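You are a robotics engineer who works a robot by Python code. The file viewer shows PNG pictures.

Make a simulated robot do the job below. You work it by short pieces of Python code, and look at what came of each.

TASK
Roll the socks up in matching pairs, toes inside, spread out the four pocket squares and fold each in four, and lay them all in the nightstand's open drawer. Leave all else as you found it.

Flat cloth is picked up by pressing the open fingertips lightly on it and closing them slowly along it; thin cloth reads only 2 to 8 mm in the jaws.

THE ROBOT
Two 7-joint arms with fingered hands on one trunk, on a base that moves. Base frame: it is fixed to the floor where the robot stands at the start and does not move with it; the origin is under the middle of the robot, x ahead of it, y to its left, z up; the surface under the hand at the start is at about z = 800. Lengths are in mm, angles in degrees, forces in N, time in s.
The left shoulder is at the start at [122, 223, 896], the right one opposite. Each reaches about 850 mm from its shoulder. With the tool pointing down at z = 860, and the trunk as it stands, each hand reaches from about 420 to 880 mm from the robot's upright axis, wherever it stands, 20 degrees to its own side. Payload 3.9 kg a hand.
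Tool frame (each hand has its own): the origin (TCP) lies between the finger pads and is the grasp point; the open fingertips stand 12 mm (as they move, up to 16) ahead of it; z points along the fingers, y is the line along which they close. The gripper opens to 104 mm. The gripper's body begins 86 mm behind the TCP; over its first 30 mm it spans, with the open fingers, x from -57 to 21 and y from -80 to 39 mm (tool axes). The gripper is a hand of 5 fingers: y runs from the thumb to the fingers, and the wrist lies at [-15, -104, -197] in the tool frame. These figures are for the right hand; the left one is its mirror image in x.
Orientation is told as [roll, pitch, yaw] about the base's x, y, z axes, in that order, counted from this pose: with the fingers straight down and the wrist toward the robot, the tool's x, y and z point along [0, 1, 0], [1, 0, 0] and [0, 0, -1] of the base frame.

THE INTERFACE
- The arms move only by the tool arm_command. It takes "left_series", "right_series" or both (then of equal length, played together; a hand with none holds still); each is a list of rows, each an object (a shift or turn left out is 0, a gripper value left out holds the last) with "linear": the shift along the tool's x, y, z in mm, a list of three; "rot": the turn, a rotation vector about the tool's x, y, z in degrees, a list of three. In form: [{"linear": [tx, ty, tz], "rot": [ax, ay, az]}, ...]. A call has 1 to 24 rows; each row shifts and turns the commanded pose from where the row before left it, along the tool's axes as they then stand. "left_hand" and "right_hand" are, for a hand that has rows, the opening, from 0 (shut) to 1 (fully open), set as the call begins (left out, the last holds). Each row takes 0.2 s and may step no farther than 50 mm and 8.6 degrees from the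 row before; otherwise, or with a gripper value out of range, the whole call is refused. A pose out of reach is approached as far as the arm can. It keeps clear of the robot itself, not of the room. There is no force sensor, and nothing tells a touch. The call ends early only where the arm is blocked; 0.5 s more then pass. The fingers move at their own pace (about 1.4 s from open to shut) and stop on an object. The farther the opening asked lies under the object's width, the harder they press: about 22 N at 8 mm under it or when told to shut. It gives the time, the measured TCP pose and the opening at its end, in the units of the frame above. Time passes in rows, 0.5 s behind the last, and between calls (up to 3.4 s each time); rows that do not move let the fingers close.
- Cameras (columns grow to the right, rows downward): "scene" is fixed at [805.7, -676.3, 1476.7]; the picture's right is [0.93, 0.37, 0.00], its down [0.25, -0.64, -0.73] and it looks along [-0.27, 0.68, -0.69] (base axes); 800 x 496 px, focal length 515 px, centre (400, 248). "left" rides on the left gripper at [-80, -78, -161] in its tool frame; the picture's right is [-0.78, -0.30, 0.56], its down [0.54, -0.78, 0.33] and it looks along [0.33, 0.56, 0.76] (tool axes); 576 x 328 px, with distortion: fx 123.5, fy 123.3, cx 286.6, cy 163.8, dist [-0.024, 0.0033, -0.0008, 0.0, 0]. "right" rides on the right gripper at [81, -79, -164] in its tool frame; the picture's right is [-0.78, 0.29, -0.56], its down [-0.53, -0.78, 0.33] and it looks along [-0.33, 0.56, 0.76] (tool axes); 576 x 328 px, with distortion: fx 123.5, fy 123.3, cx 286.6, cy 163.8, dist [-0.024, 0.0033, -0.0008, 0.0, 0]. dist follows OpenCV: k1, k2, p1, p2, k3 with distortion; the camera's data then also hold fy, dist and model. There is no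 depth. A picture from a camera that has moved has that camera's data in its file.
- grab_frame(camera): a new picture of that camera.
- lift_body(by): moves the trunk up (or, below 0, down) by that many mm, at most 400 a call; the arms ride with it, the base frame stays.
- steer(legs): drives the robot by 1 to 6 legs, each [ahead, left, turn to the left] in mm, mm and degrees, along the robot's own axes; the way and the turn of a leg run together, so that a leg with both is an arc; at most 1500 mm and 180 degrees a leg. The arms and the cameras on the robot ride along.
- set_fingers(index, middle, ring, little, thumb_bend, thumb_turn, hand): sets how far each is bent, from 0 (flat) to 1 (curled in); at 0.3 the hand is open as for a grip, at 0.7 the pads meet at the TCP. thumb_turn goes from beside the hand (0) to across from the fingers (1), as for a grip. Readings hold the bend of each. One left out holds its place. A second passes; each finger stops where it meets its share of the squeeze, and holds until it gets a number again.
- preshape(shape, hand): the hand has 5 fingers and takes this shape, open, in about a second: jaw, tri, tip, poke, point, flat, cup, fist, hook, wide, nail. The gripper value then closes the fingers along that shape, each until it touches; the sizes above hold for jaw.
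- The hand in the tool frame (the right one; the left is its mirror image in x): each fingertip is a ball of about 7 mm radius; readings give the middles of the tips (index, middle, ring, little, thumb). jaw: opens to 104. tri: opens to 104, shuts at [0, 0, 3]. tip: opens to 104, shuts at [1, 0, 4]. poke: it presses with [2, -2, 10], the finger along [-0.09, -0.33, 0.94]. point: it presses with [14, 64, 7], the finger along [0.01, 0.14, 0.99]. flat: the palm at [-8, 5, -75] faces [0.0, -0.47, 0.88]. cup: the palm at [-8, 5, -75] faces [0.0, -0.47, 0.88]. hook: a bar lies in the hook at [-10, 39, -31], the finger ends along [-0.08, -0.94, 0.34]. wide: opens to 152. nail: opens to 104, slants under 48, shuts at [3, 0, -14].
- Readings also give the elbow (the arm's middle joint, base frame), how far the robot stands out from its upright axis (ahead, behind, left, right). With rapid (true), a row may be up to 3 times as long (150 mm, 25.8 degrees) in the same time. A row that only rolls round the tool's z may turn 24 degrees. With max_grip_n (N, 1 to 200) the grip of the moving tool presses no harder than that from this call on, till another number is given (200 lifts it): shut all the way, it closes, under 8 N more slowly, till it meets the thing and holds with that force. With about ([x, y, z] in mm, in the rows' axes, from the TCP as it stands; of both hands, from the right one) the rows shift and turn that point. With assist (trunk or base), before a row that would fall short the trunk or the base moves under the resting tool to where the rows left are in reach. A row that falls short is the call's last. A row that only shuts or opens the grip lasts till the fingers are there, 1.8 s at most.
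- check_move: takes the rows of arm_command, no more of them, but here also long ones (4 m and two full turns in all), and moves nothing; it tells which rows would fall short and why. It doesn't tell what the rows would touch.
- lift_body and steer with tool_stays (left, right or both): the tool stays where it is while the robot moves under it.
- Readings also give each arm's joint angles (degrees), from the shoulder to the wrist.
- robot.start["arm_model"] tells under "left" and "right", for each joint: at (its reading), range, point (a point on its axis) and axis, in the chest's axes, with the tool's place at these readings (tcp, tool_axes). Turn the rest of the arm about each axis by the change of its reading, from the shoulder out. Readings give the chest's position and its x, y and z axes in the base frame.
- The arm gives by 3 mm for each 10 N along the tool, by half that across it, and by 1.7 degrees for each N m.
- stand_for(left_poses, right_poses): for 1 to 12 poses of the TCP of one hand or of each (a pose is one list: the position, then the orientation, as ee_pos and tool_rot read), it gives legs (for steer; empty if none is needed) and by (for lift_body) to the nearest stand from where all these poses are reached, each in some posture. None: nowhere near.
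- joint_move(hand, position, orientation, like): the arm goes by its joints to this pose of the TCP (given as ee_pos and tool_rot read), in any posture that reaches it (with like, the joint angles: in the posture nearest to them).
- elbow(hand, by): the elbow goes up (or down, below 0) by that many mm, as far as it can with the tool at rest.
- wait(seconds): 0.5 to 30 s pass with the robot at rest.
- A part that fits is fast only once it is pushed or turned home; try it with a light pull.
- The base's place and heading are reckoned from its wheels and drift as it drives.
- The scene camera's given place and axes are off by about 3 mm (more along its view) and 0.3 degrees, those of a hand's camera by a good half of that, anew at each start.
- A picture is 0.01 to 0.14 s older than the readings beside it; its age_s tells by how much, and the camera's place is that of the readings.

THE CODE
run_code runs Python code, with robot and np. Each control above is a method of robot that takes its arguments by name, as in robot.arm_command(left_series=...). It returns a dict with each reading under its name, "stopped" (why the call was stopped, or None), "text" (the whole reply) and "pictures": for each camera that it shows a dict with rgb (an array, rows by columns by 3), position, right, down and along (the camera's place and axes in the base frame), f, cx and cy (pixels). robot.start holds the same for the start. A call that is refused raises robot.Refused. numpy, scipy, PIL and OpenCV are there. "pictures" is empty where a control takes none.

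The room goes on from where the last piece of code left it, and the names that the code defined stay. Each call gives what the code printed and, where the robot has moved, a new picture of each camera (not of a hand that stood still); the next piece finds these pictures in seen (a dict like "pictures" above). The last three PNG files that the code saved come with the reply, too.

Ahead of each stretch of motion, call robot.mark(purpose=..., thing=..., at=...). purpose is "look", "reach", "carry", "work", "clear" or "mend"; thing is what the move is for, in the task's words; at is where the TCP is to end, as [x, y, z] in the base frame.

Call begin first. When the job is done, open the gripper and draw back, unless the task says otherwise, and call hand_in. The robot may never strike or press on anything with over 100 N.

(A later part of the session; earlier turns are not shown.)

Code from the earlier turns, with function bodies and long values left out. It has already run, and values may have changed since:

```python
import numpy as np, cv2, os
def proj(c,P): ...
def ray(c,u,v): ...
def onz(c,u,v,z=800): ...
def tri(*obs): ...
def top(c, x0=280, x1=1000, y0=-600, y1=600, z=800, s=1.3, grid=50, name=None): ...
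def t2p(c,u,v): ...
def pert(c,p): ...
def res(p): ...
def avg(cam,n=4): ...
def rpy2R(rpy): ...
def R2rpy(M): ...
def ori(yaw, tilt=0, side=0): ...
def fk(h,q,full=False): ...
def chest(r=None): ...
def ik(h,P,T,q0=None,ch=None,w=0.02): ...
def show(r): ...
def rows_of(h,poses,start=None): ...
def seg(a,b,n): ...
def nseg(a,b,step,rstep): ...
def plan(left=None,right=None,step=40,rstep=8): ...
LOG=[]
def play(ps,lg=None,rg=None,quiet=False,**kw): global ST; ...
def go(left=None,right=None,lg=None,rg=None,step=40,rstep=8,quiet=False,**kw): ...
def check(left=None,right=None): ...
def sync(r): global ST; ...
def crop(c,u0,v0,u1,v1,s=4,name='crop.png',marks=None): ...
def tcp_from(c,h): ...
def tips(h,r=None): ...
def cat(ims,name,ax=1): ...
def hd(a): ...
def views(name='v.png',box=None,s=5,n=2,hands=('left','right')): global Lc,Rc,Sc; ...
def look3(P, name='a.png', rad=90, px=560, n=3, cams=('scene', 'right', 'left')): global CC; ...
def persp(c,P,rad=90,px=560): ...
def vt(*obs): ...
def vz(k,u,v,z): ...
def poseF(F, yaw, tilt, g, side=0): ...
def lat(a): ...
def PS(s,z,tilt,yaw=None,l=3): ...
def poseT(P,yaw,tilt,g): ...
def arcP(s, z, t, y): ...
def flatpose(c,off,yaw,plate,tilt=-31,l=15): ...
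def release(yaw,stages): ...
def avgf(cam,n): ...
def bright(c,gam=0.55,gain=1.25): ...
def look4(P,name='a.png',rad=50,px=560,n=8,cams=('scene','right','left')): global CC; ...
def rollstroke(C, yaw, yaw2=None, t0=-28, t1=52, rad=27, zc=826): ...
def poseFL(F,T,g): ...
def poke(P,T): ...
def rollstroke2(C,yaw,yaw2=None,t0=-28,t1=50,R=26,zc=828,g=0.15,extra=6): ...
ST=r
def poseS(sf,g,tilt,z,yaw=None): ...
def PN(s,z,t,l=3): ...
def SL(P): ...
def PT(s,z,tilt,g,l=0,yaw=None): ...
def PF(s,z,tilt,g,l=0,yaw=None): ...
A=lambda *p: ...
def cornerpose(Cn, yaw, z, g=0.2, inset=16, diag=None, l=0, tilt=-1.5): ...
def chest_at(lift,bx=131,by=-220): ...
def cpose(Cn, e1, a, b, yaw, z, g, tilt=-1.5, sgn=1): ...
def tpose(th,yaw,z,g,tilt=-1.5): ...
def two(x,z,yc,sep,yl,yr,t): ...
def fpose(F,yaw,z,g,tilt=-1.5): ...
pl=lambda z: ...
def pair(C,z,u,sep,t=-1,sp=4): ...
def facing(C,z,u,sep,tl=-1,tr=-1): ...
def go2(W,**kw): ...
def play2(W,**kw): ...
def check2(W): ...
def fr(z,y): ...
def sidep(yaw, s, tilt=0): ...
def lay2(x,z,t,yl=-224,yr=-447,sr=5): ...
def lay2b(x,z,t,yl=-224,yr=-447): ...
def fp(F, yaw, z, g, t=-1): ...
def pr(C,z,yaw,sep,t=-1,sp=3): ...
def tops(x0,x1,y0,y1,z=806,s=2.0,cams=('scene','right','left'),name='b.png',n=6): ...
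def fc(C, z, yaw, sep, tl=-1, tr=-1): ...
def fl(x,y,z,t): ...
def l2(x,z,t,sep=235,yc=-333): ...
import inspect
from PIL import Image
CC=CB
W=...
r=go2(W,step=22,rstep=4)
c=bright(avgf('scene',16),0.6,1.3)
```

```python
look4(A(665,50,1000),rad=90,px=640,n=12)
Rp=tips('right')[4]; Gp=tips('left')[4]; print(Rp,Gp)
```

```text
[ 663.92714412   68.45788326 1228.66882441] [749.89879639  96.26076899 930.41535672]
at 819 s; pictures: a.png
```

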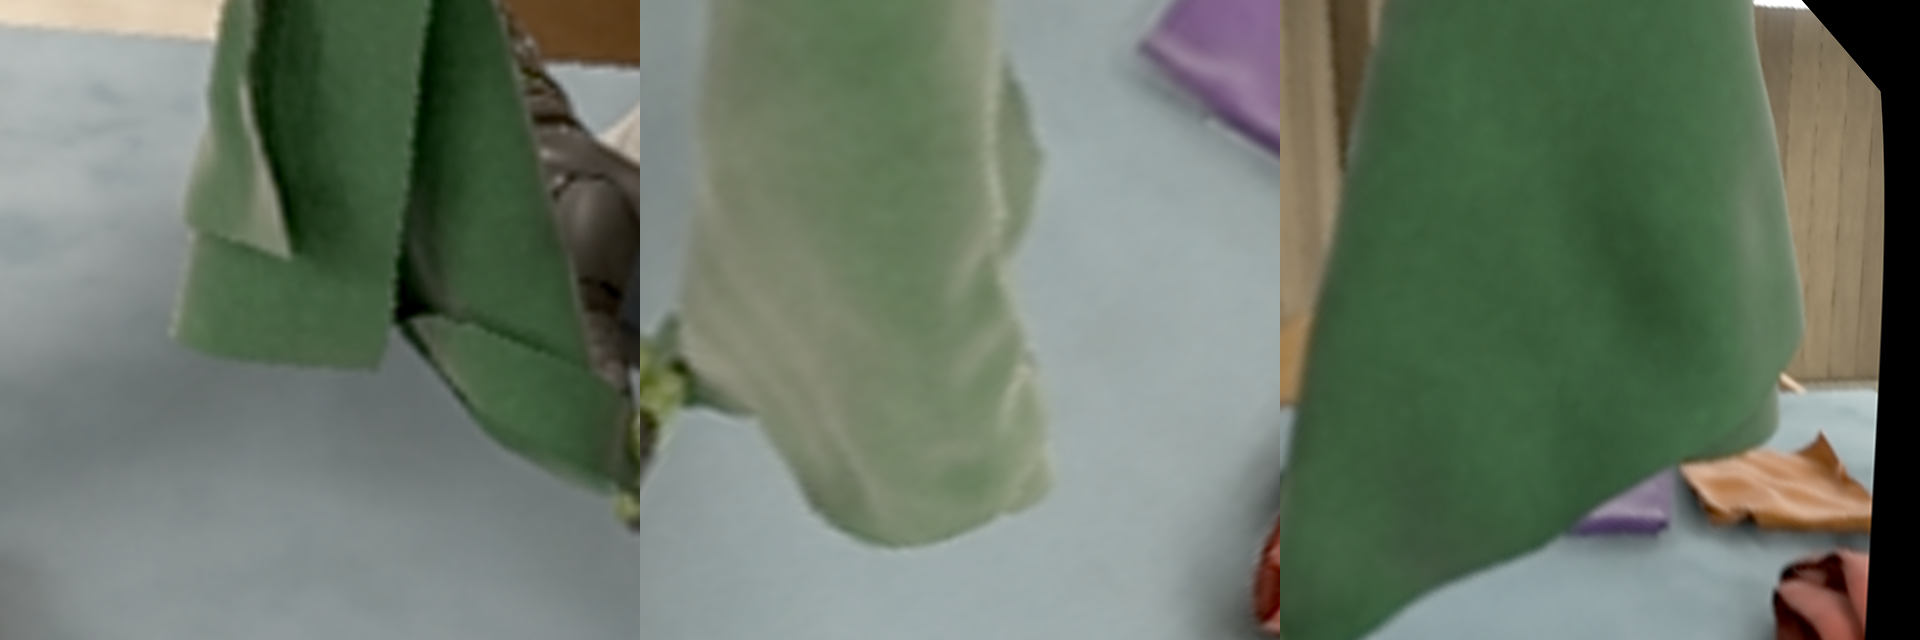

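```python
def d(nm,*o):
    P,e=vt(*o); print(nm,P,e,round(np.linalg.norm(P-Rp)),round(np.linalg.norm(P-Gp)))
d('b tip',('scene',378,372),('right',1045,155))
d('b fold',('scene',170,338),('left',1778,425))
d('a fold',('scene',187,225),('left',1803,340))
d('a fold r',('scene',187,225),('right',1050,480))
d('a tip',('scene',292,257),('right',1028,365))
d('a tip',('scene',292,257),('right',1000,255))
for z in (1000,1010,1020,1030): P=vz('scene',292,257,z); print(P,np.linalg.norm(P-Rp).round())
```

```text
b tip [ 681.2    0.3 1015. ] [9.0, 9.0] 225 145
b fold [617.6  68.9 975.2] [1.2, 1.2] 258 142
a fold [ 619.    87.6 1002.7] [1.3, 1.3] 231 150
a fold r [ 618.1   78.3 1008.8] [2.1, 2.1] 225 154
a tip [ 646.9   57.6 1012.7] [8.5, 8.5] 217 137
a tip [ 659.5   39.2 1026.7] [0.2, 0.2] 204 144
[ 650.6   81.7 1000. ] 229.0
[ 653.8   65.7 1010. ] 219.0
[ 657.1   49.8 1020. ] 210.0
[ 660.4   33.8 1030. ] 202.0
at 819 s; pictures: none, as the robot has not moved
```

```python
W=[((A(812,152,1000),sidep(0,-65)),(A(622,15,1212),sidep(-8,10,-22))),
   ((A(820,175,1090),sidep(0,-45,-10)),(A(584,-43,1130),sidep(0,30,-15))),
   ((A(790,155,1175),sidep(0,-22,-18)),(A(585,-60,1048),sidep(0,52,-8))),
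   ((A(740,120,1226),sidep(0,0,-25)),(A(630,-45,980),sidep(0,72,0)))]
ql=qr=None
for w in W:
    a=ik('left',*w[0],q0=ql);b=ik('right',*w[1],q0=qr);ql=a[0];qr=b[0]
    print(np.linalg.norm(w[0][0]-w[1][0]).round(),a,b)
print(check2(W))
```

```text
316.0 (array([ 79.,  26., -64.,  70.,  87., -33.,  55.]), 0.0, 0.0, array([ 467.,  514., 1018.])) (array([ 148.,   44., -102.,  113.,   77.,  -77.,   84.]), 0.0, 0.0, array([ 321., -270., 1293.]))
324.0 (array([ 96.,  25., -70.,  74.,  67., -50.,  73.]), 0.0, 0.0, array([ 479.,  512., 1105.])) (array([ 138.,   73., -102.,  126.,   84.,  -57.,   75.]), 0.0, 0.0, array([ 250., -363., 1174.]))
323.0 (array([113.,  17., -77.,  73.,  60., -70.,  72.]), 0.0, 0.0, array([ 478.,  463., 1198.])) (array([ 123.,   86., -109.,  124.,   98.,  -32.,   60.]), 0.0, 0.0, array([ 204., -379., 1115.]))
316.0 (array([125.,   6., -83.,  72.,  58., -83.,  66.]), 0.0, 0.0, array([ 458.,  402., 1263.])) (array([ 70.,  76., -73., 106., 149., -23.,   7.]), 0.0, 0.0, array([ 254., -368., 1062.]))
every row is in reach
left fingertips at the last pose, as now bent (base frame): [[745.0, 113.0, 1223.0], [744.0, 131.0, 1223.0], [740.0, 148.0, 1225.0], [736.0, 162.0, 1237.0], [737.0, 120.0, 1220.0]]
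right fingertips at the last pose, as now bent (base frame): [[635.0, -38.0, 984.0], [633.0, -45.0, 968.0], [630.0, -54.0, 953.0], [632.0, -70.0, 943.0], [624.0, -41.0, 977.0]]
True
at 819 s; pictures: scene
```

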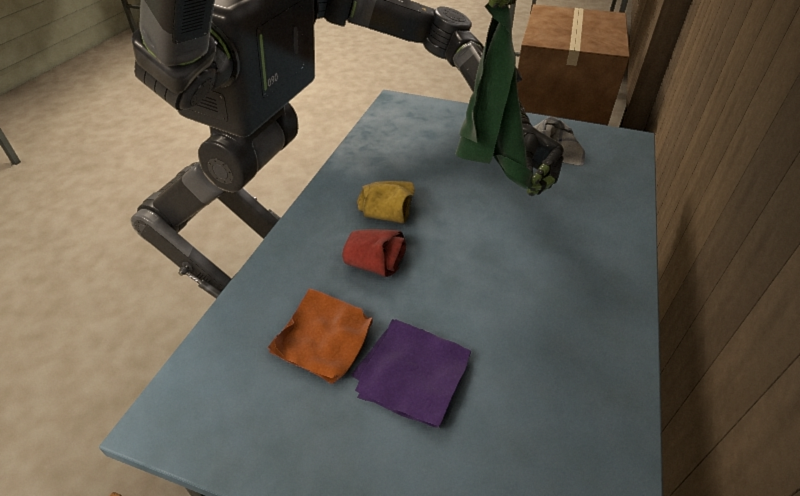

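```python
robot.mark(purpose='work',thing='green pocket square',at=[740,120,1226])
r=go2(W,step=28,rstep=6); print(r['left_elbow'],r['right_elbow'])
```

```text
t 825.3 stopped None
left [740.1, 119.2, 1225.4] [0.1, -25.2, -0.2] w 0.0 err [ 0.1 -0.8 -0.6] bend [0.69, 0.71, 0.72, 0.72, 0.7, 1.0] q [123, 6, -80, 73, 54, -86, 65]
right [630.2, -45.5, 979.9] [72.0, 0.1, 0.2] w 0.0 err [ 0.2 -0.5 -0.1] bend [0.67, 0.71, 0.72, 0.72, 0.7, 1.0] q [91, 76, -97, 107, 164, -21, -5]
[465.0, 404.0, 1253.0] [260.0, -369.0, 1090.0]
at 825 s; pictures: scene, right, left
```

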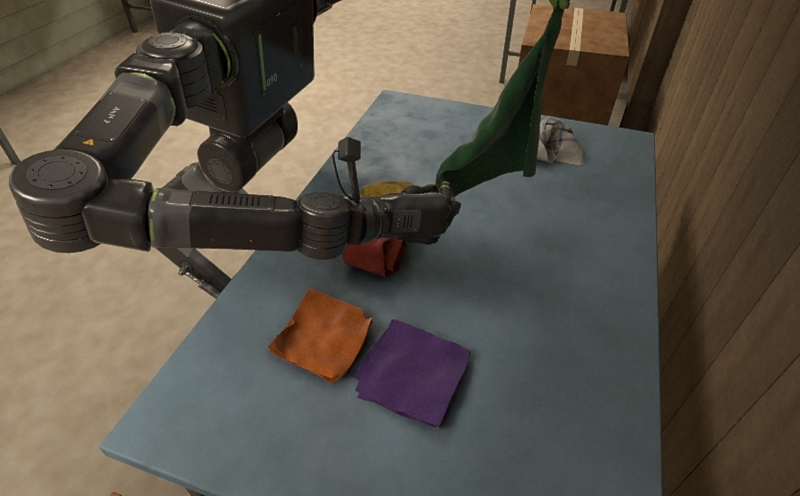

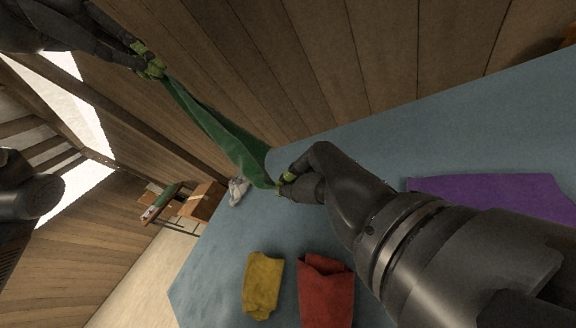

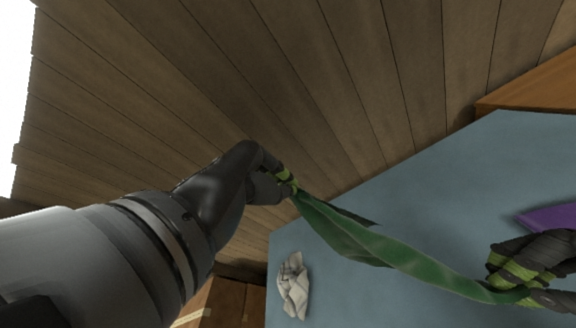

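```python
look4(A(710,70,1060),rad=190,px=640,n=8)
```

```text
at 826 s; pictures: a.png
```

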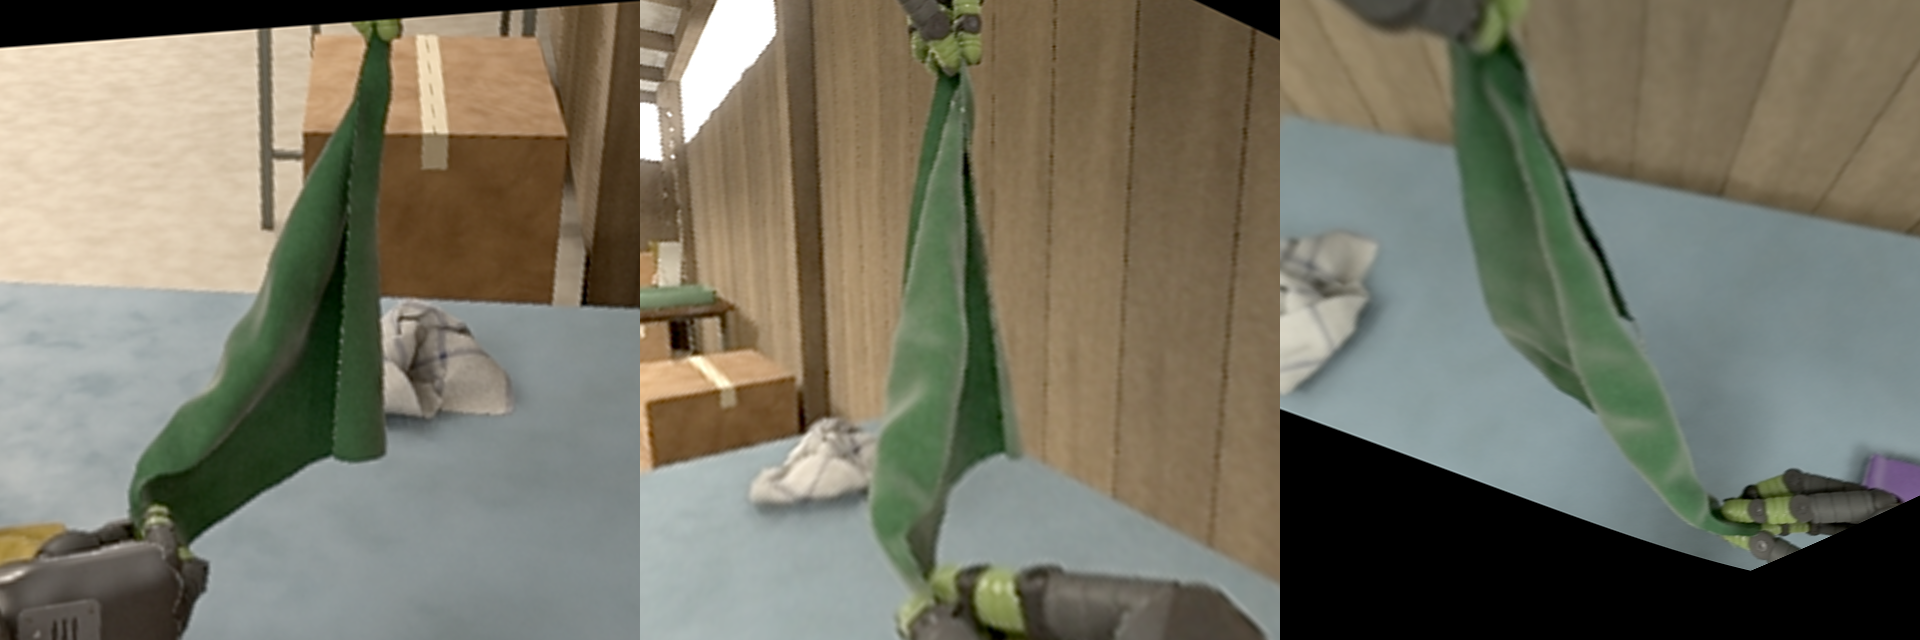

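```python
d2=vt(('scene',333,458),('left',1633,320)); print(d2, vt(('scene',333,458),('right',1007,452)), vt(('scene',385,455),('right',1022,455)))
robot.mark(purpose='clear',thing='green pocket square',at=[700,-30,955])
T=sidep(0,74)
r=go(right=[(A(672,10,930),T)],step=22,quiet=True)
r=play(dict(right=[(A(672,10,930),T),(A(672,8,931),T),(A(673,2,933),T),(A(677,-10,938),T),(A(686,-22,946),T),(A(700,-30,955),T)]),rg=.32)
print(r['right_elbow']); robot.wait(seconds=1.5)
```

```text
(array([732.8,  49.3, 984.4]), [13.5, 13.5]) (array([721.9,  37.7, 985.3]), [1.0, 1.0]) (array([751.5,  61.3, 970.5]), [2.0, 2.0])
t 829.8 stopped None
left [739.9, 119.1, 1225.5] [0.1, -25.2, -0.2] w 0.0 err [-0.1 -0.9 -0.5] bend [0.69, 0.71, 0.72, 0.72, 0.7, 1.0] q [123, 6, -80, 73, 54, -86, 66]
right [699.6, -30.1, 954.9] [74.1, 0.1, 0.1] w 33.7 err [-0.4 -0.1 -0.1] bend [0.57, 0.57, 0.57, 0.57, 0.56, 1.0] q [64, 62, -64, 91, 143, -28, 9]
[314.0, -336.0, 1017.0]
at 831 s; pictures: scene, right
```

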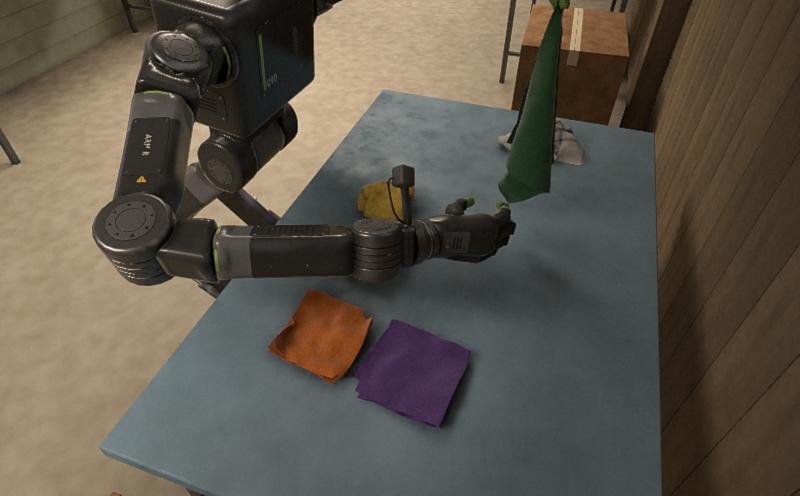

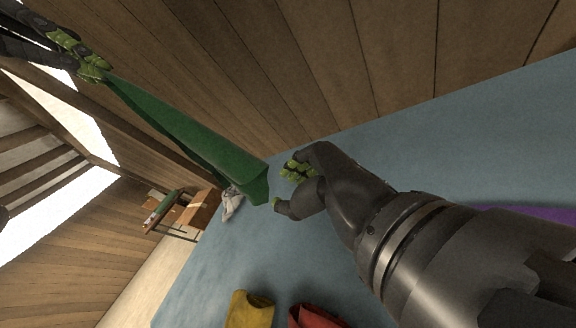

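```python
look4(A(735,100,1040),rad=200,px=640,n=8)
```

```text
at 837 s; pictures: a.png
```

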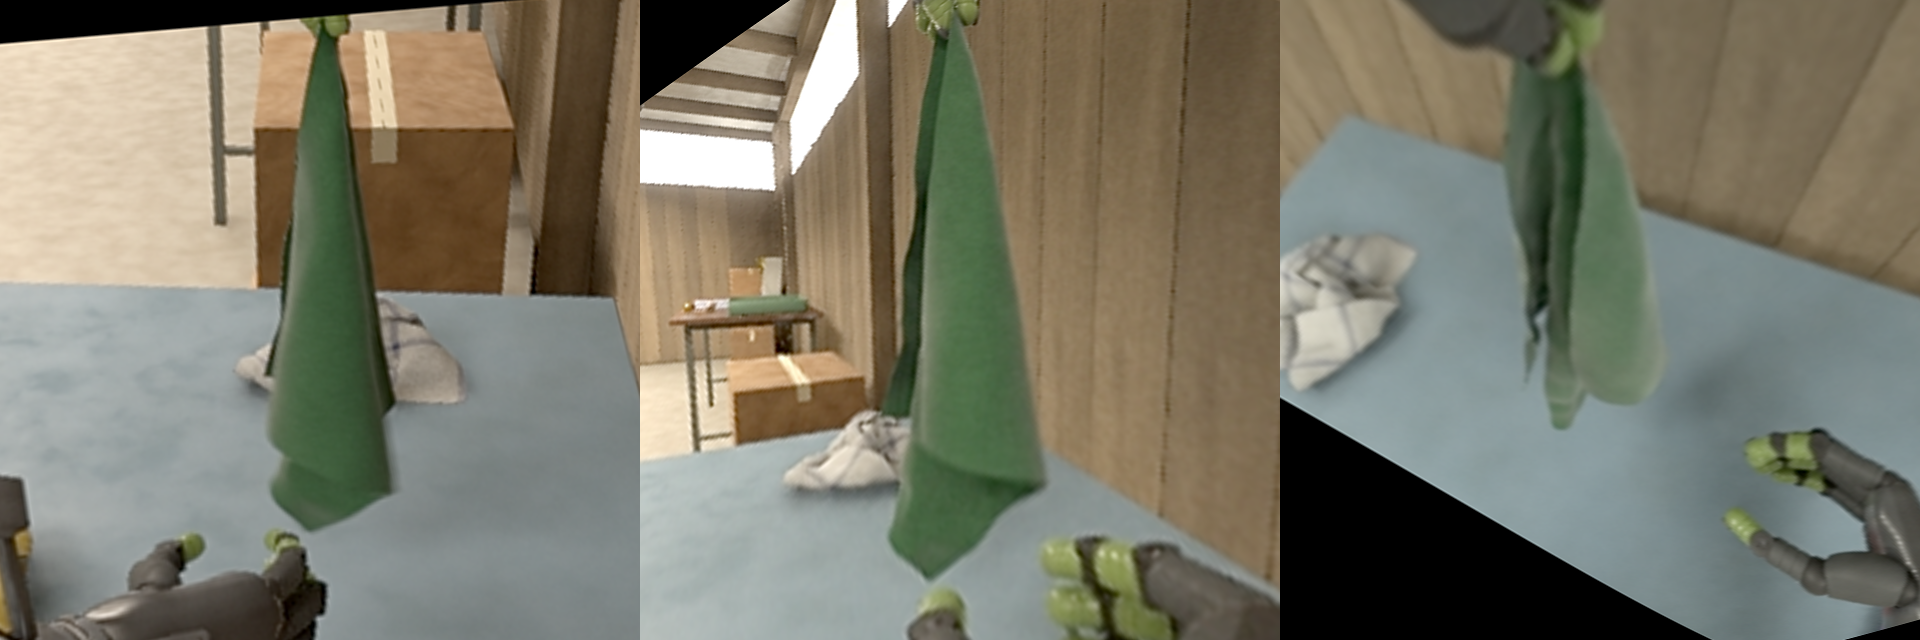

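```python
Lp=tips('left')[4]
def d(nm,*o):
    P,e=vt(*o); print(nm,P,e,round(np.linalg.norm(P-Lp)))
d('b',('scene',268,440),('right',915,445))
d('b',('scene',268,440),('left',1572,345))
d('a',('scene',265,375),('right',885,415))
d('a',('scene',265,375),('left',1527,383))
d('R',('scene',310,530),('right',930,580))
look4(A(715,105,965),rad=80,px=640,n=12)
```

```text
b [701.4  80.4 966.8] [5.2, 5.2] 258
b [720.5 116.8 953. ] [25.1, 25.1] 267
a [694.9 138.5 972.9] [1.2, 1.2] 251
a [695.5 140.  974. ] [1.5, 1.5] 250
R [724.7 132.7 847.4] [2.4, 2.4] 372
at 837 s; pictures: a.png
```

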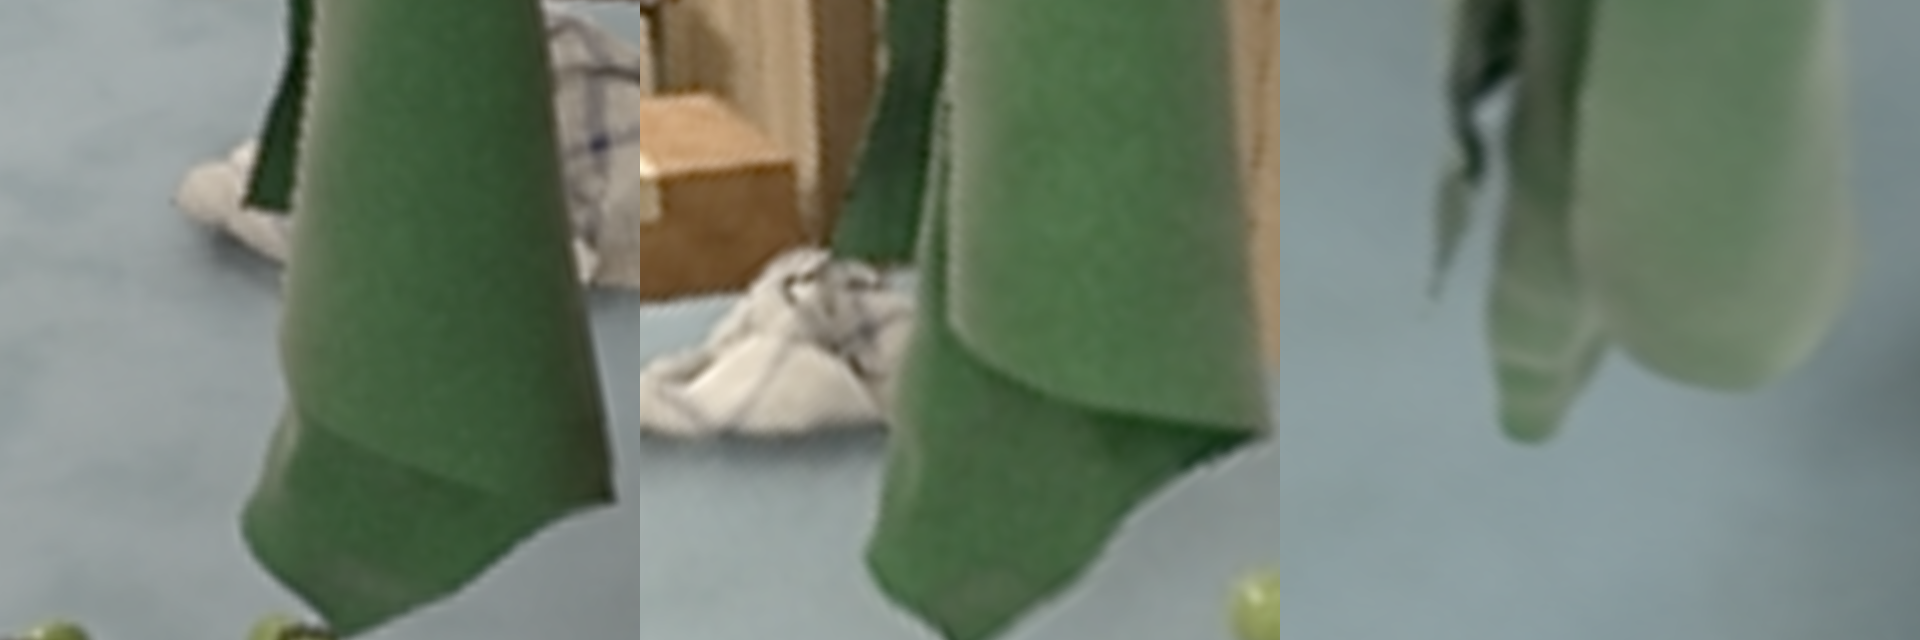

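```python
c=bright(avgf('left',24),0.8,1.0)
im=persp(c,A(712,105,1000),70,900); 
a=np.asarray(im).astype(float); g=a[...,1]; lo,hi=np.percentile(g,[1,99]); 
Image.fromarray(np.clip((a-lo*0.8)/(hi-lo*0.8)*255,0,255).astype('uint8')).save('b.png')
for P in (A(740,120,1215),A(705,190,1215),A(690,230,1210)):
    for yaw in (25,40,55):
        print(P,yaw,ik('left',P,sidep(yaw,0,-25)))
```

```text
[ 740.  120. 1215.] 25 (array([127.,  -8., -89.,  56.,  55., -99.,  79.]), 0.0, 0.0, array([ 447.,  322., 1268.]))
[ 740.  120. 1215.] 40 (array([ 127.,  -21.,  -92.,   33.,   53., -105.,   79.]), 0.0, 0.0, array([ 428.,  252., 1255.]))
[ 740.  120. 1215.] 55 (array([ 125.,  -22.,  -90.,   31.,   48., -111.,   86.]), 15.5, 6.5, array([ 428.,  242., 1245.]))
[ 705.  190. 1215.] 25 (array([ 132.,    8.,  -92.,   79.,   61., -102.,   86.]), 0.0, 0.0, array([ 440.,  409., 1291.]))
[ 705.  190. 1215.] 40 (array([ 135.,   -2., -101.,   66.,   68., -108.,   93.]), 0.0, 0.0, array([ 429.,  357., 1304.]))
[ 705.  190. 1215.] 55 (array([ 135.,  -12., -108.,   48.,   72., -114.,   94.]), 0.0, 0.0, array([ 422.,  298., 1294.]))
[ 690.  230. 1210.] 25 (array([ 133.,   15.,  -93.,   88.,   63., -103.,   88.]), 0.0, 0.0, array([ 431.,  453., 1293.]))
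[ 690.  230. 1210.] 40 (array([ 138.,    6., -103.,   78.,   70., -108.,   96.]), 0.0, 0.0, array([ 421.,  402., 1316.]))
[ 690.  230. 1210.] 55 (array([ 140.,   -4., -112.,   64.,   79., -113.,  101.]), 0.0, 0.0, array([ 413.,  347., 1320.]))
at 837 s; pictures: b.png
```

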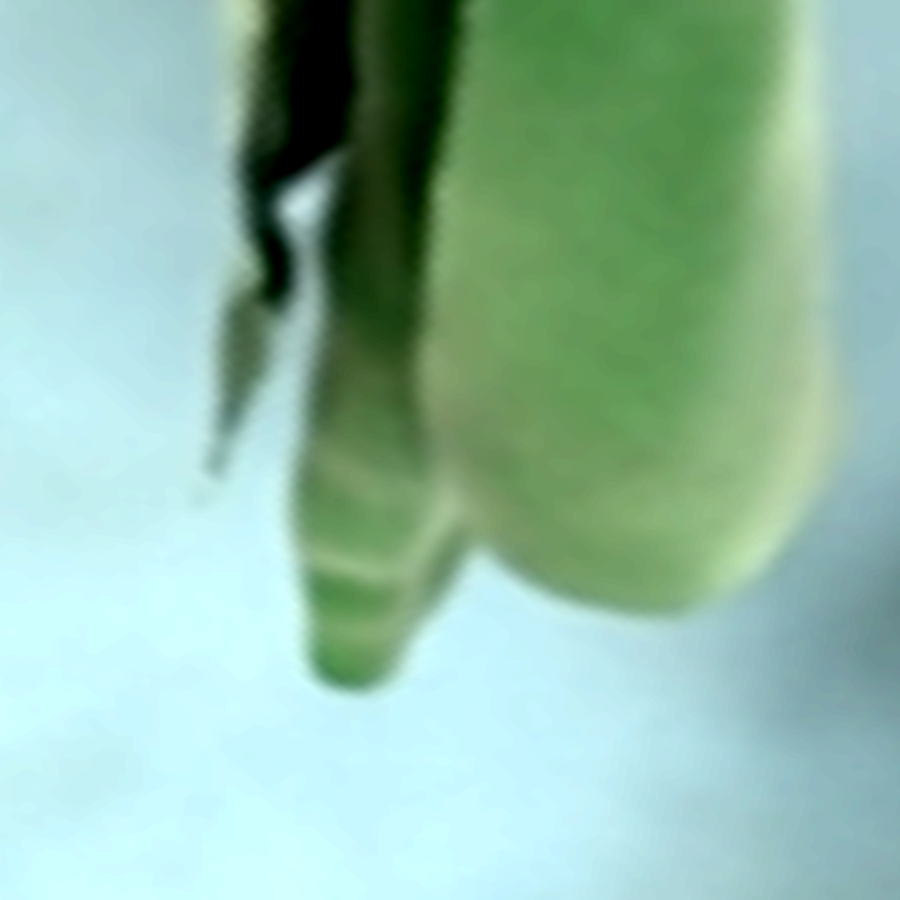

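```python
W=[((A(728,143,1222),sidep(14,0,-25)),(A(650,10,965),sidep(-12,74))),
   ((A(716,167,1219),sidep(28,0,-25)),(A(615,65,972),sidep(-28,74))),
   ((A(705,190,1216),sidep(42,0,-25)),(A(612,122,976),sidep(-42,74)))]
for w in W: print(ik('right',*w[1]))
if check2(W):
    robot.mark(purpose='reach',thing='green pocket square',at=[612,122,976])
    r=go2(W,step=24,rstep=4.5,rg=.26); print(r['left_elbow'],r['right_elbow']); robot.wait(seconds=1.5)
```

```text
(array([ 34.,  58., -31., 116.,  68., -26.,  77.]), 0.0, 0.0, array([ 264., -328.,  945.]))
(array([ 115.,   54., -133.,  135.,  163.,   53.,   15.]), 0.1, 0.1, array([ 360., -315., 1154.]))
(array([ 21.,  10., -33., 136., 163.,  73., -73.]), 0.8, 0.8, array([ 268., -105.,  792.]))
every row is in reach
left fingertips at the last pose, as now bent (base frame): [[714.0, 189.0, 1212.0], [700.0, 201.0, 1212.0], [686.0, 211.0, 1215.0], [674.0, 219.0, 1227.0], [703.0, 188.0, 1209.0]]
right fingertips at the last pose, as now bent (base frame): [[633.0, 110.0, 981.0], [630.0, 107.0, 964.0], [624.0, 100.0, 949.0], [615.0, 87.0, 939.0], [595.0, 141.0, 975.0]]
t 840.3 stopped stopped in row 11 (right hand): the arm was blocked; the commanded pose is now the measured one
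left [714.5, 170.4, 1218.5] [0.0, -24.9, 30.6] w 0.0 err [  9.5 -19.6   2.5] bend [0.69, 0.71, 0.72, 0.72, 0.7, 1.0] q [128, 0, -88, 68, 56, -108, 85]
right [614.3, 74.2, 971.7] [73.8, 0.4, -30.5] w 29.4 err [  2.3 -47.8  -4.3] bend [0.6, 0.6, 0.6, 0.59, 0.58, 1.0] q [22, 32, -24, 136, 13, -59, 107]
t: 840.3
left_ee_pos: [714.5, 170.4, 1218.5]
left_tool_rot: [0.0, -24.9, 30.6]
left_grip_width: 0.0
left_shape: jaw
left_bend: [0.69, 0.71, 0.72, 0.72, 0.7, 1.0]
left_fingertips: [[-7.1, 4.3, 5.7], [10.7, 2.2, 2.8], [28.6, -0.1, 0.4], [41.5, 1.4, -11.5], [0.0, -5.7, 4.0]]
left_joint angles: [128.1, 0.3, -88.3, 68.5, 55.5, -107.8, 84.8]
left_elbow: [450.0, 369.0, 1278.0]
right_ee_pos: [614.3, 74.2, 971.7]
right_tool_rot: [73.8, 0.4, -30.5]
right_grip_width: 29.4
right_shape: jaw
right_bend: [0.6, 0.6, 0.6, 0.59, 0.58, 1.0]
right_fingertips: [[6.3, 21.0, 4.3], [-11.2, 20.6, 4.5], [-28.4, 20.7, 0
Traceback (most recent call last):
  File "code317", line 7, in <module>
    r=go2(W,step=24,rstep=4.5,rg=.26); print(r['left_elbow'],r['right_elbow']); robot.wait(seconds=1.5)
  File "code166", line 4, in go2
    def go2(W,**kw): return go(left=[w[0] for w in W],right=[w[1] for w in W],**kw)
                            ~~^^^^^^^^^^^^^^^^^^^^^^^^^^^^^^^^^^^^^^^^^^^^^^^^^^^^^
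  File "code4", line 78, in go
    return play(plan(left,right,step,rstep),lg,rg,quiet,**kw)
  File "code4", line 73, in play
    raise RuntimeError('stopped')
RuntimeError: stopped
at 840 s; pictures: scene, right, left
```

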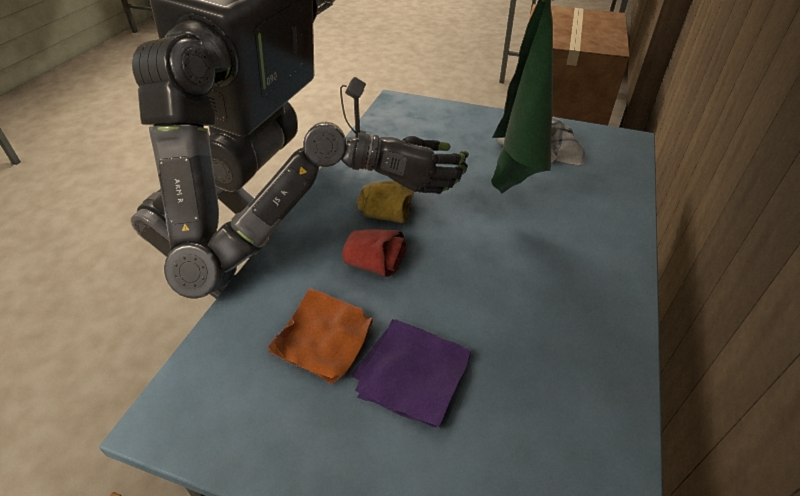

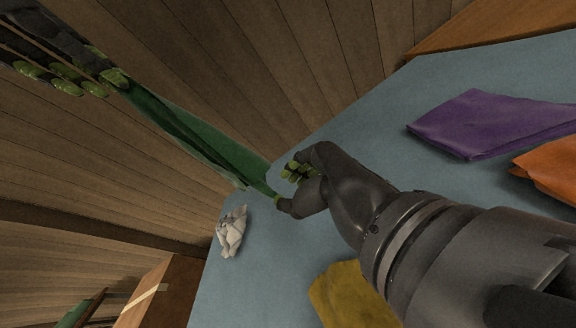

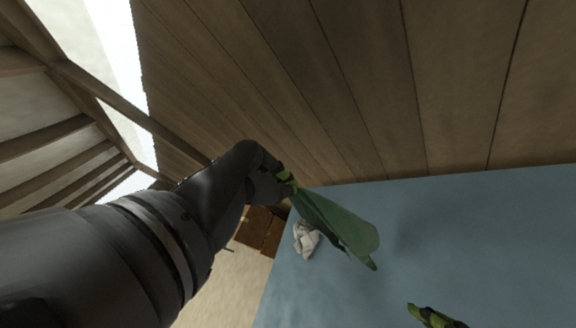

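```python
look4(A(675,175,970),rad=80,px=640,n=12)
```

```text
at 846 s; pictures: a.png
```

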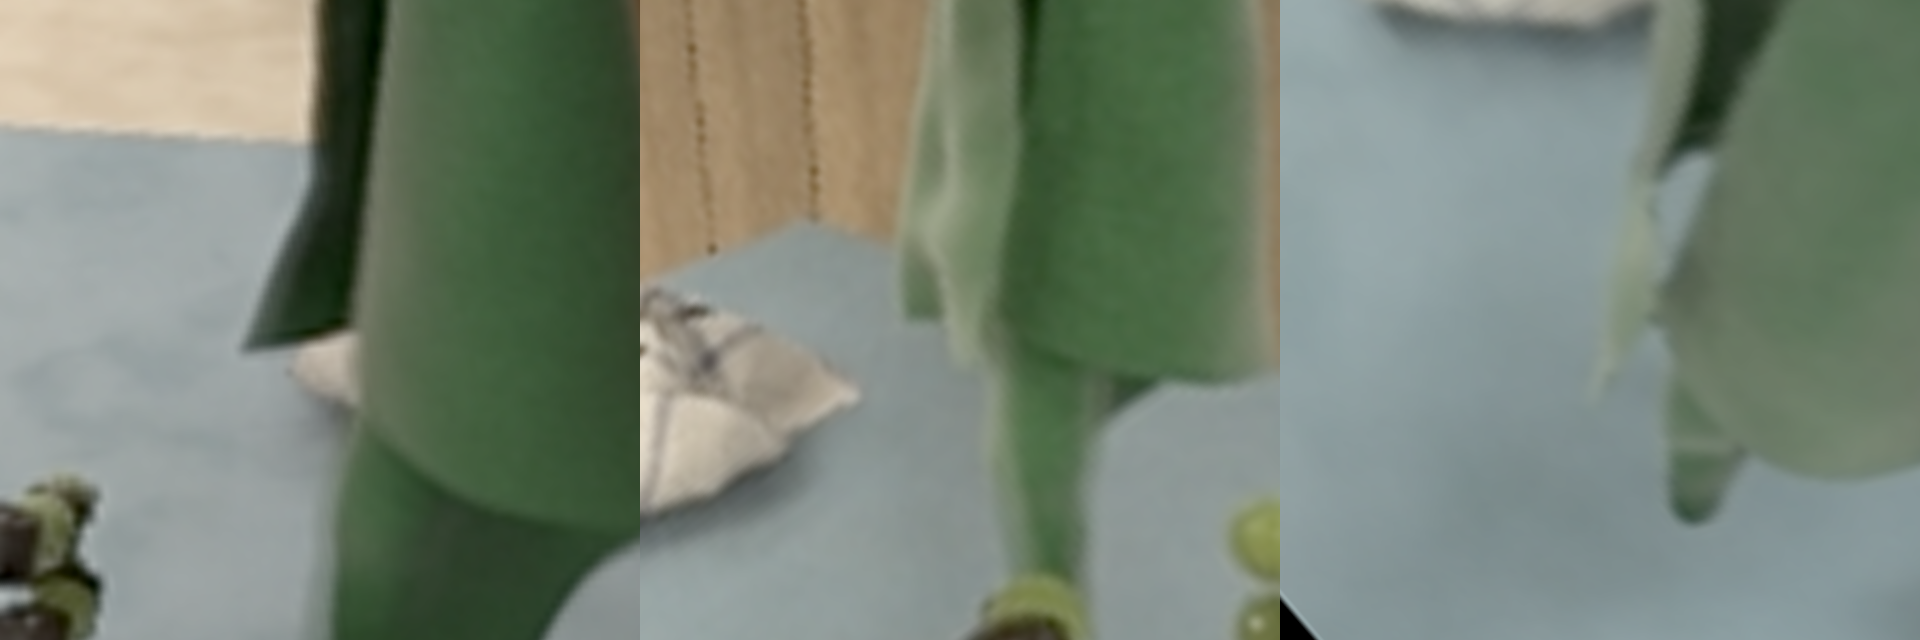

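```python
print(ST['right_elbow'],ST['right_joint angles'],ST['chest position'])
print(ST['text'][-700:])
Lp=tips('left')[4]
d('a',('scene',245,350),('left',1597,403))
d('a',('scene',245,350),('right',965,362))
d('a3',('scene',245,350),('right',965,362),('left',1597,403))
d('b?',('scene',358,415),('left',1650,318))
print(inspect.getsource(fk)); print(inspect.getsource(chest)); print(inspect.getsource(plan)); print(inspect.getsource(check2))
```

```text
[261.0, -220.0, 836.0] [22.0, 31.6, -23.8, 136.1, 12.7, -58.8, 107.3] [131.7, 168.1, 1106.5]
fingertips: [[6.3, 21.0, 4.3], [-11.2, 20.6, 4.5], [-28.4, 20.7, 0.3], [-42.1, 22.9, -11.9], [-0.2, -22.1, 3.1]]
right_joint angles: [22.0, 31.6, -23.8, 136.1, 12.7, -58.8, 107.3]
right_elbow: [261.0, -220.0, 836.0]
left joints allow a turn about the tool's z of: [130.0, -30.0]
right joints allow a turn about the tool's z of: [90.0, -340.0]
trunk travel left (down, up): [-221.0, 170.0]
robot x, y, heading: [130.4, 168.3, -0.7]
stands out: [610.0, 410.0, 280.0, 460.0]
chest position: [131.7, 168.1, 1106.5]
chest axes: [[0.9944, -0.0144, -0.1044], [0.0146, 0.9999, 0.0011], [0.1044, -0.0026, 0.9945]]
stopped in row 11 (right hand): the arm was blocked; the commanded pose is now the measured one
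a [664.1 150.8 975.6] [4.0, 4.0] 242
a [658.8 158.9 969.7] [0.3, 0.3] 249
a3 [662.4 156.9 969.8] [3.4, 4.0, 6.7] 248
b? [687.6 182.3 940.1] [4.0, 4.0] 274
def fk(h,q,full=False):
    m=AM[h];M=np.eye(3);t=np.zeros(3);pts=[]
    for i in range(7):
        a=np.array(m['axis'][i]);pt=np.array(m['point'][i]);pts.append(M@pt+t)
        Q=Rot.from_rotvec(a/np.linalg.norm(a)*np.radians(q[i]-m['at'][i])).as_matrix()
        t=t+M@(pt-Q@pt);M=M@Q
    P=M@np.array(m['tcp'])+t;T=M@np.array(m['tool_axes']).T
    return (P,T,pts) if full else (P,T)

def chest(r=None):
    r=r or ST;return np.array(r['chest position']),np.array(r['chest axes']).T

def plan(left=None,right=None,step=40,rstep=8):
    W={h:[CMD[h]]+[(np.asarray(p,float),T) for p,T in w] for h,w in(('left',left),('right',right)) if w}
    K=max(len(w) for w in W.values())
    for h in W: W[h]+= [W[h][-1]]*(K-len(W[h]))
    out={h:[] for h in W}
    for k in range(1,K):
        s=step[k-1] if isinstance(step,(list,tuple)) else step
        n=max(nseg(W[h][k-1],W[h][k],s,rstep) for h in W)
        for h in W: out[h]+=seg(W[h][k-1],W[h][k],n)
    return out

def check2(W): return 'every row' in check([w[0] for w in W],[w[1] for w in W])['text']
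at 846 s; pictures: none, as the robot has not moved
```

```python
robot.mark(purpose='mend',thing='right elbow clear of the table',at=[614,74,972])
r=robot.elbow(hand='right',by=200); sync(r); print(r['stopped'],r['right_elbow'],r['right_joint angles'],r['right_ee_pos'],r['right_tool_rot'])
print(r['text'][-300:])
```

```text
None [336.0, -328.0, 1034.0] [74.1, 59.0, -86.6, 136.4, -4.7, -55.4, 164.3] [613.7, 74.3, 971.7] [73.8, 0.5, -30.4]
3]
right_elbow: [336.0, -328.0, 1034.0]
trunk travel left (down, up): [-221.0, 170.0]
robot x, y, heading: [130.4, 168.2, -0.7]
stands out: [610.0, 410.0, 280.0, 560.0]
chest position: [132.2, 167.5, 1105.6]
chest axes: [[0.9943, -0.0144, -0.1056], [0.0147, 0.9999, 0.0015], [0.1056, -0.003, 0.9944]]
at 848 s; pictures: scene
```

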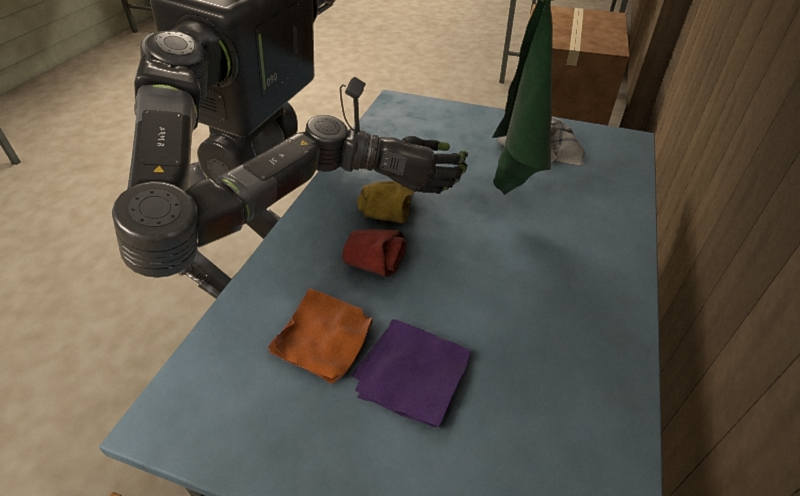

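```python
def ikp(h,P,T,q0=None):
    # posture the arm would drift to (weak tie to the present one)
    return ik(h,P,T,q0=q0,w=0.002)
# compare the predictor with what the arm really did
for r in LOG[-12:]:
    for h in ('left','right'):
        P=np.array(r[h+'_ee_pos']);T=rpy2R(r[h+'_tool_rot'])
        print(h,np.round(r[h+'_tool_rot']),r[h+'_elbow'],ik(h,P,T,q0=r[h+'_joint angles'],ch=chest(r),w=0.002)[3],end=' | ')
    print()
for yaw in (-20,-30,-40):
    for s in (40,50,60):
        print(yaw,s,ikp('right',A(675,168,986),sidep(yaw,s)))
look4(A(675,165,985),rad=60,px=640,n=12)
print(CC['left']['position'],CC['right']['position'])
```

```text
left [-75.  -0.  -0.] [381.0, 604.0, 961.0] [380. 593. 942.] | right [ -5. -25.   2.] [366.0, -139.0, 1349.0] [ 421. -161. 1278.] | 
left [-83.  -2.  22.] [336.0, 570.0, 878.0] [329. 549. 857.] | right [ -5. -25. -26.] [387.0, -75.0, 1344.0] [ 401.  -81. 1329.] | 
left [-68.  -0.  17.] [433.0, 589.0, 1065.0] [418. 571. 973.] | right [ -5. -25. -26.] [387.0, -75.0, 1344.0] [ 402.  -81. 1329.] | 
left [-68.  -0.  17.] [446.0, 567.0, 1051.0] [427. 545. 957.] | right [ -5. -25. -26.] [387.0, -75.0, 1345.0] [ 402.  -81. 1329.] | 
left [-68.  -0.  17.] [446.0, 567.0, 1051.0] [427. 545. 957.] | right [ -5. -25. -26.] [387.0, -75.0, 1345.0] [ 402.  -81. 1329.] | 
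left [-70.   0.  10.] [394.0, 635.0, 1094.0] [ 389.  637. 1060.] | right [ -5. -25. -26.] [387.0, -76.0, 1345.0] [ 401.  -80. 1329.] | 
left [-70.   0.  10.] [379.0, 648.0, 1097.0] [ 377.  650. 1080.] | right [ -5. -25. -26.] [387.0, -76.0, 1345.0] [ 401.  -80. 1329.] | 
left [-80.   0.   0.] [455.0, 525.0, 996.0] [455. 524. 995.] | right [ -6. -25. -14.] [350.0, -149.0, 1356.0] [ 377. -158. 1329.] | 
left [  0. -25.  -0.] [465.0, 404.0, 1253.0] [ 448.  404. 1279.] | right [72.  0.  0.] [260.0, -369.0, 1090.0] [ 249. -349.  978.] | 
left [  0. -25.  -0.] [465.0, 404.0, 1253.0] [ 448.  404. 1279.] | right [74. -0.  0.] [314.0, -340.0, 1032.0] [ 295. -315.  945.] | 
left [  0. -25.  -0.] [465.0, 404.0, 1253.0] [ 448.  404. 1279.] | right [74.  0.  0.] [314.0, -336.0, 1017.0] [ 309. -299.  931.] | 
left [  0. -25.  31.] [450.0, 369.0, 1278.0] [ 406.  356. 1330.] | right [ 74.   0. -30.] [261.0, -220.0, 836.0] [ 252. -191.  816.] | 
-20 40 (array([ 89.,  31., -77., 112.,  43., -73., 115.]), 0.0, 0.0, array([ 452., -214., 1071.]))
-20 50 (array([ 76.,  33., -67., 115.,  34., -69., 116.]), 0.0, 0.0, array([ 434., -224., 1013.]))
-20 60 (array([ 64.,  33., -58., 117.,  26., -62., 116.]), 0.0, 0.0, array([ 409., -225.,  960.]))
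-30 40 (array([ 91.,  28., -79., 113.,  39., -83., 126.]), 0.0, 0.0, array([ 463., -194., 1078.]))
-30 50 (array([ 74.,  28., -66., 117.,  26., -82., 123.]), 0.0, 0.0, array([ 443., -198.,  999.]))
-30 60 (array([ 58.,  26., -53., 120.,  14., -76., 119.]), 0.0, 0.0, array([ 411., -186.,  926.]))
-40 40 (array([ 95.,  23., -84., 112.,  39., -91., 138.]), 0.0, 0.0, array([ 473., -171., 1098.]))
-40 50 (array([ 77.,  24., -70., 116.,  21., -93., 133.]), 0.0, 0.0, array([ 457., -175., 1009.]))
-40 60 (array([ 54.,  17., -50., 120.,   2., -88., 119.]), 0.0, 0.0, array([ 409., -139.,  897.]))
[ 635.6   31.8 1331.1] [ 477.8   -2.4 1094.3]
at 849 s; pictures: a.png
```

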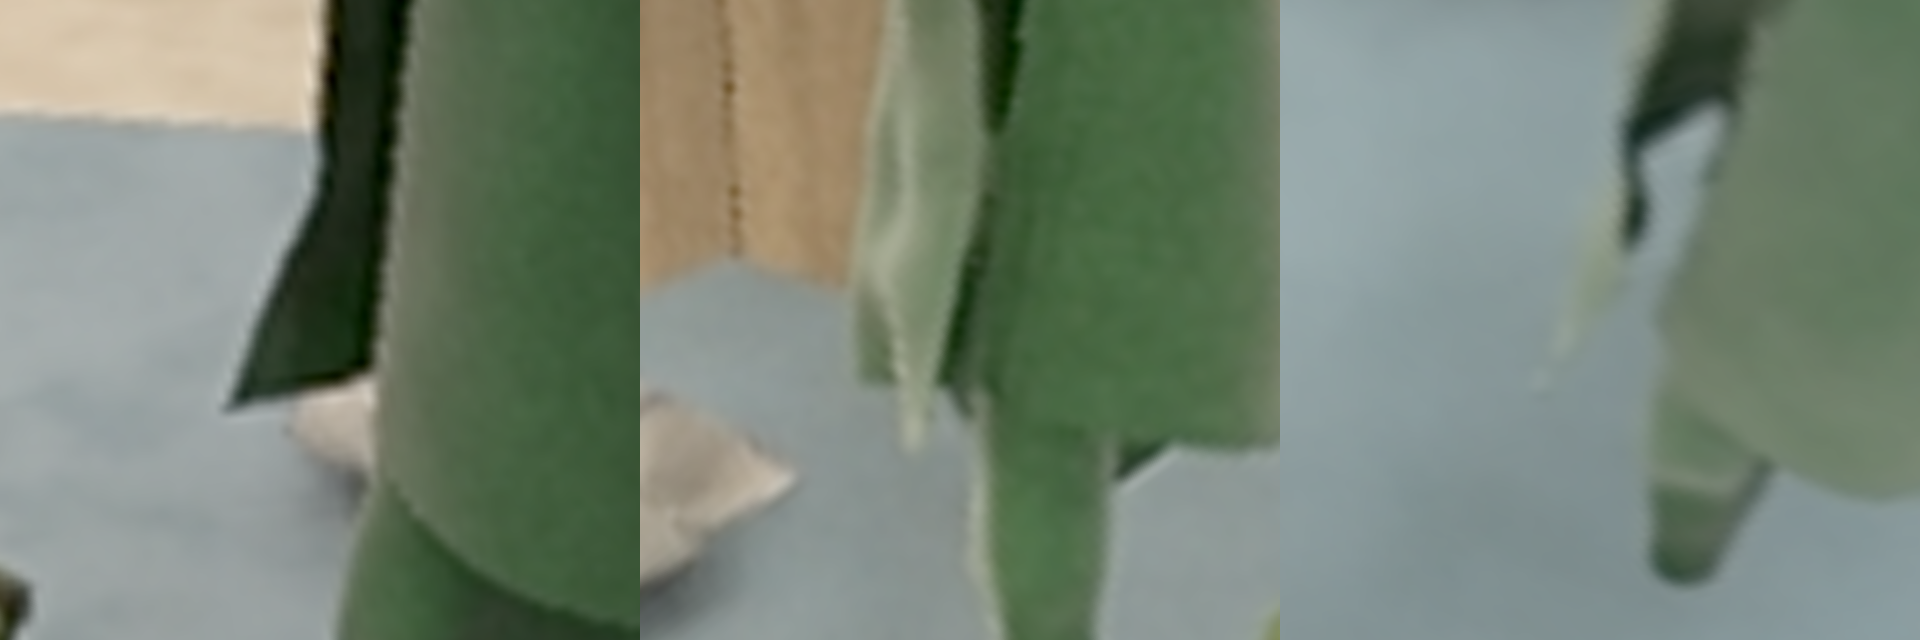

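```python
_play0=play
def elbows(ps,every=3):
    out={}
    for h in ps:
        q=ST[h+'_joint angles'];E=[]
        idx=sorted(set(list(range(0,len(ps[h]),every))+[len(ps[h])-1]))
        for i in idx:
            o=ik(h,*ps[h][i],q0=q,w=0.002);q=o[0];E.append(o[3])
        out[h]=np.array(E)
    return out
def play(ps,lg=None,rg=None,quiet=False,guard=True,**kw):
    if guard:
        for h,E in elbows(ps).items():
            bad=(E[:,2]<890)&(E[:,0]>200)
            if bad.any(): raise RuntimeError('not moved: %s elbow would be low %s'%(h,E[bad].tolist()))
    return _play0(ps,lg,rg,quiet,**kw)
Lp=tips('left')[4]
d('tip',('scene',225,410),('right',912,455),('left',1537,390))
d('tip',('scene',225,410),('right',912,455))
for p in ((985,150),(975,200),(960,270)): d('kink',('scene',320,190),('right',)+p)
d('kinkL',('scene',320,190),('left',1640,240))
for p in ((1620,175),(1600,220),(1622,135)): d('bend',('right',868,262),('left',)+p)
for p in ((868,262),(893,330),(862,378)): d('bot',('scene',372,375),('right',)+p)
d('bwing',('scene',385,485),('right',990,395)); d('bwing',('scene',385,485),('left',1660,320))
```

```text
tip [658.9 162.3 964.7] [1.8, 0.9, 2.4] 253
tip [657.2 161.6 965.2] [0.4, 0.4] 252
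kink [ 675.9  159.2 1017.5] [1.4, 1.4] 198
kink [ 675.2  162.8 1011.3] [2.3, 2.3] 204
kink [ 673.8  167.5 1002.5] [7.7, 7.7] 213
kinkL [ 678.8  164.5 1014.6] [3.9, 3.9] 200
bend [685.6 195.1 985.4] [2.8, 2.8] 229
bend [678.  186.2 989.5] [3.9, 3.9] 225
bend [690.2 202.5 982.9] [0.5, 0.5] 232
bot [682.  188.  975.9] [13.5, 13.5] 238
bot [682.5 186.2 968.4] [6.1, 6.1] 246
bot [680.9 195.6 958.8] [2.7, 2.7] 256
bwing [688.5 165.5 957.3] [6.7, 6.7] 255
bwing [688.9 176.  944.2] [3.0, 3.0] 269
at 849 s; pictures: none, as the robot has not moved
```

```python
Tr=sidep(-42,46,8)
Pp=A(674,174,985)
Pg=Pp-3.5*Tr[:,2]-3*Tr[:,1]
pre=Pg-40*A(*hd(50)[:2],0)+A(0,0,6)
print(Pg,pre,ikp('right',Pg,Tr),ikp('right',pre,Tr))
ps=plan(None,[(A(625,105,990),sidep(-33,56,4)),(pre,Tr)],18,4.5)
print(elbows(ps,2))
```

```text
[670.28501896 173.58592451 987.69767629] [644.57351457 142.94414678 993.69767629] (array([ 83.,  26., -72., 114.,  34., -88., 133.]), 0.0, 0.0, array([ 462., -184., 1042.])) (array([ 85.,  32., -73., 122.,  37., -89., 135.]), 0.0, 0.0, array([ 447., -218., 1053.]))
{'right': array([[ 302., -258.,  882.],
       [ 349., -233.,  895.],
       [ 405., -238.,  970.],
       [ 447., -216., 1046.]])}
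at 849 s; pictures: none, as the robot has not moved
```

```python
robot.mark(purpose='reach',thing='green pocket square',at=list(map(float,Pg)))
r=go(right=[(A(622,98,992),sidep(-33,51,5)),(pre,Tr)],step=18,rstep=8,rg=.18,guard=False); print(r['right_elbow'])
```

```text
t 850.5 stopped None
left [714.3, 170.9, 1217.7] [0.0, -24.9, 30.6] w 0.0 err [ 0.2  0.4 -0.1] bend [0.69, 0.71, 0.72, 0.72, 0.7, 1.0] q [128, 0, -88, 69, 56, -108, 85]
right [645.3, 142.9, 993.5] [46.4, 5.2, -36.3] w 18.5 err [ 0.7 -0.  -0.2] bend [0.63, 0.63, 0.63, 0.63, 0.63, 1.0] q [96, 34, -85, 123, 41, -83, 144]
[447.0, -225.0, 1104.0]
at 851 s; pictures: scene, right
```

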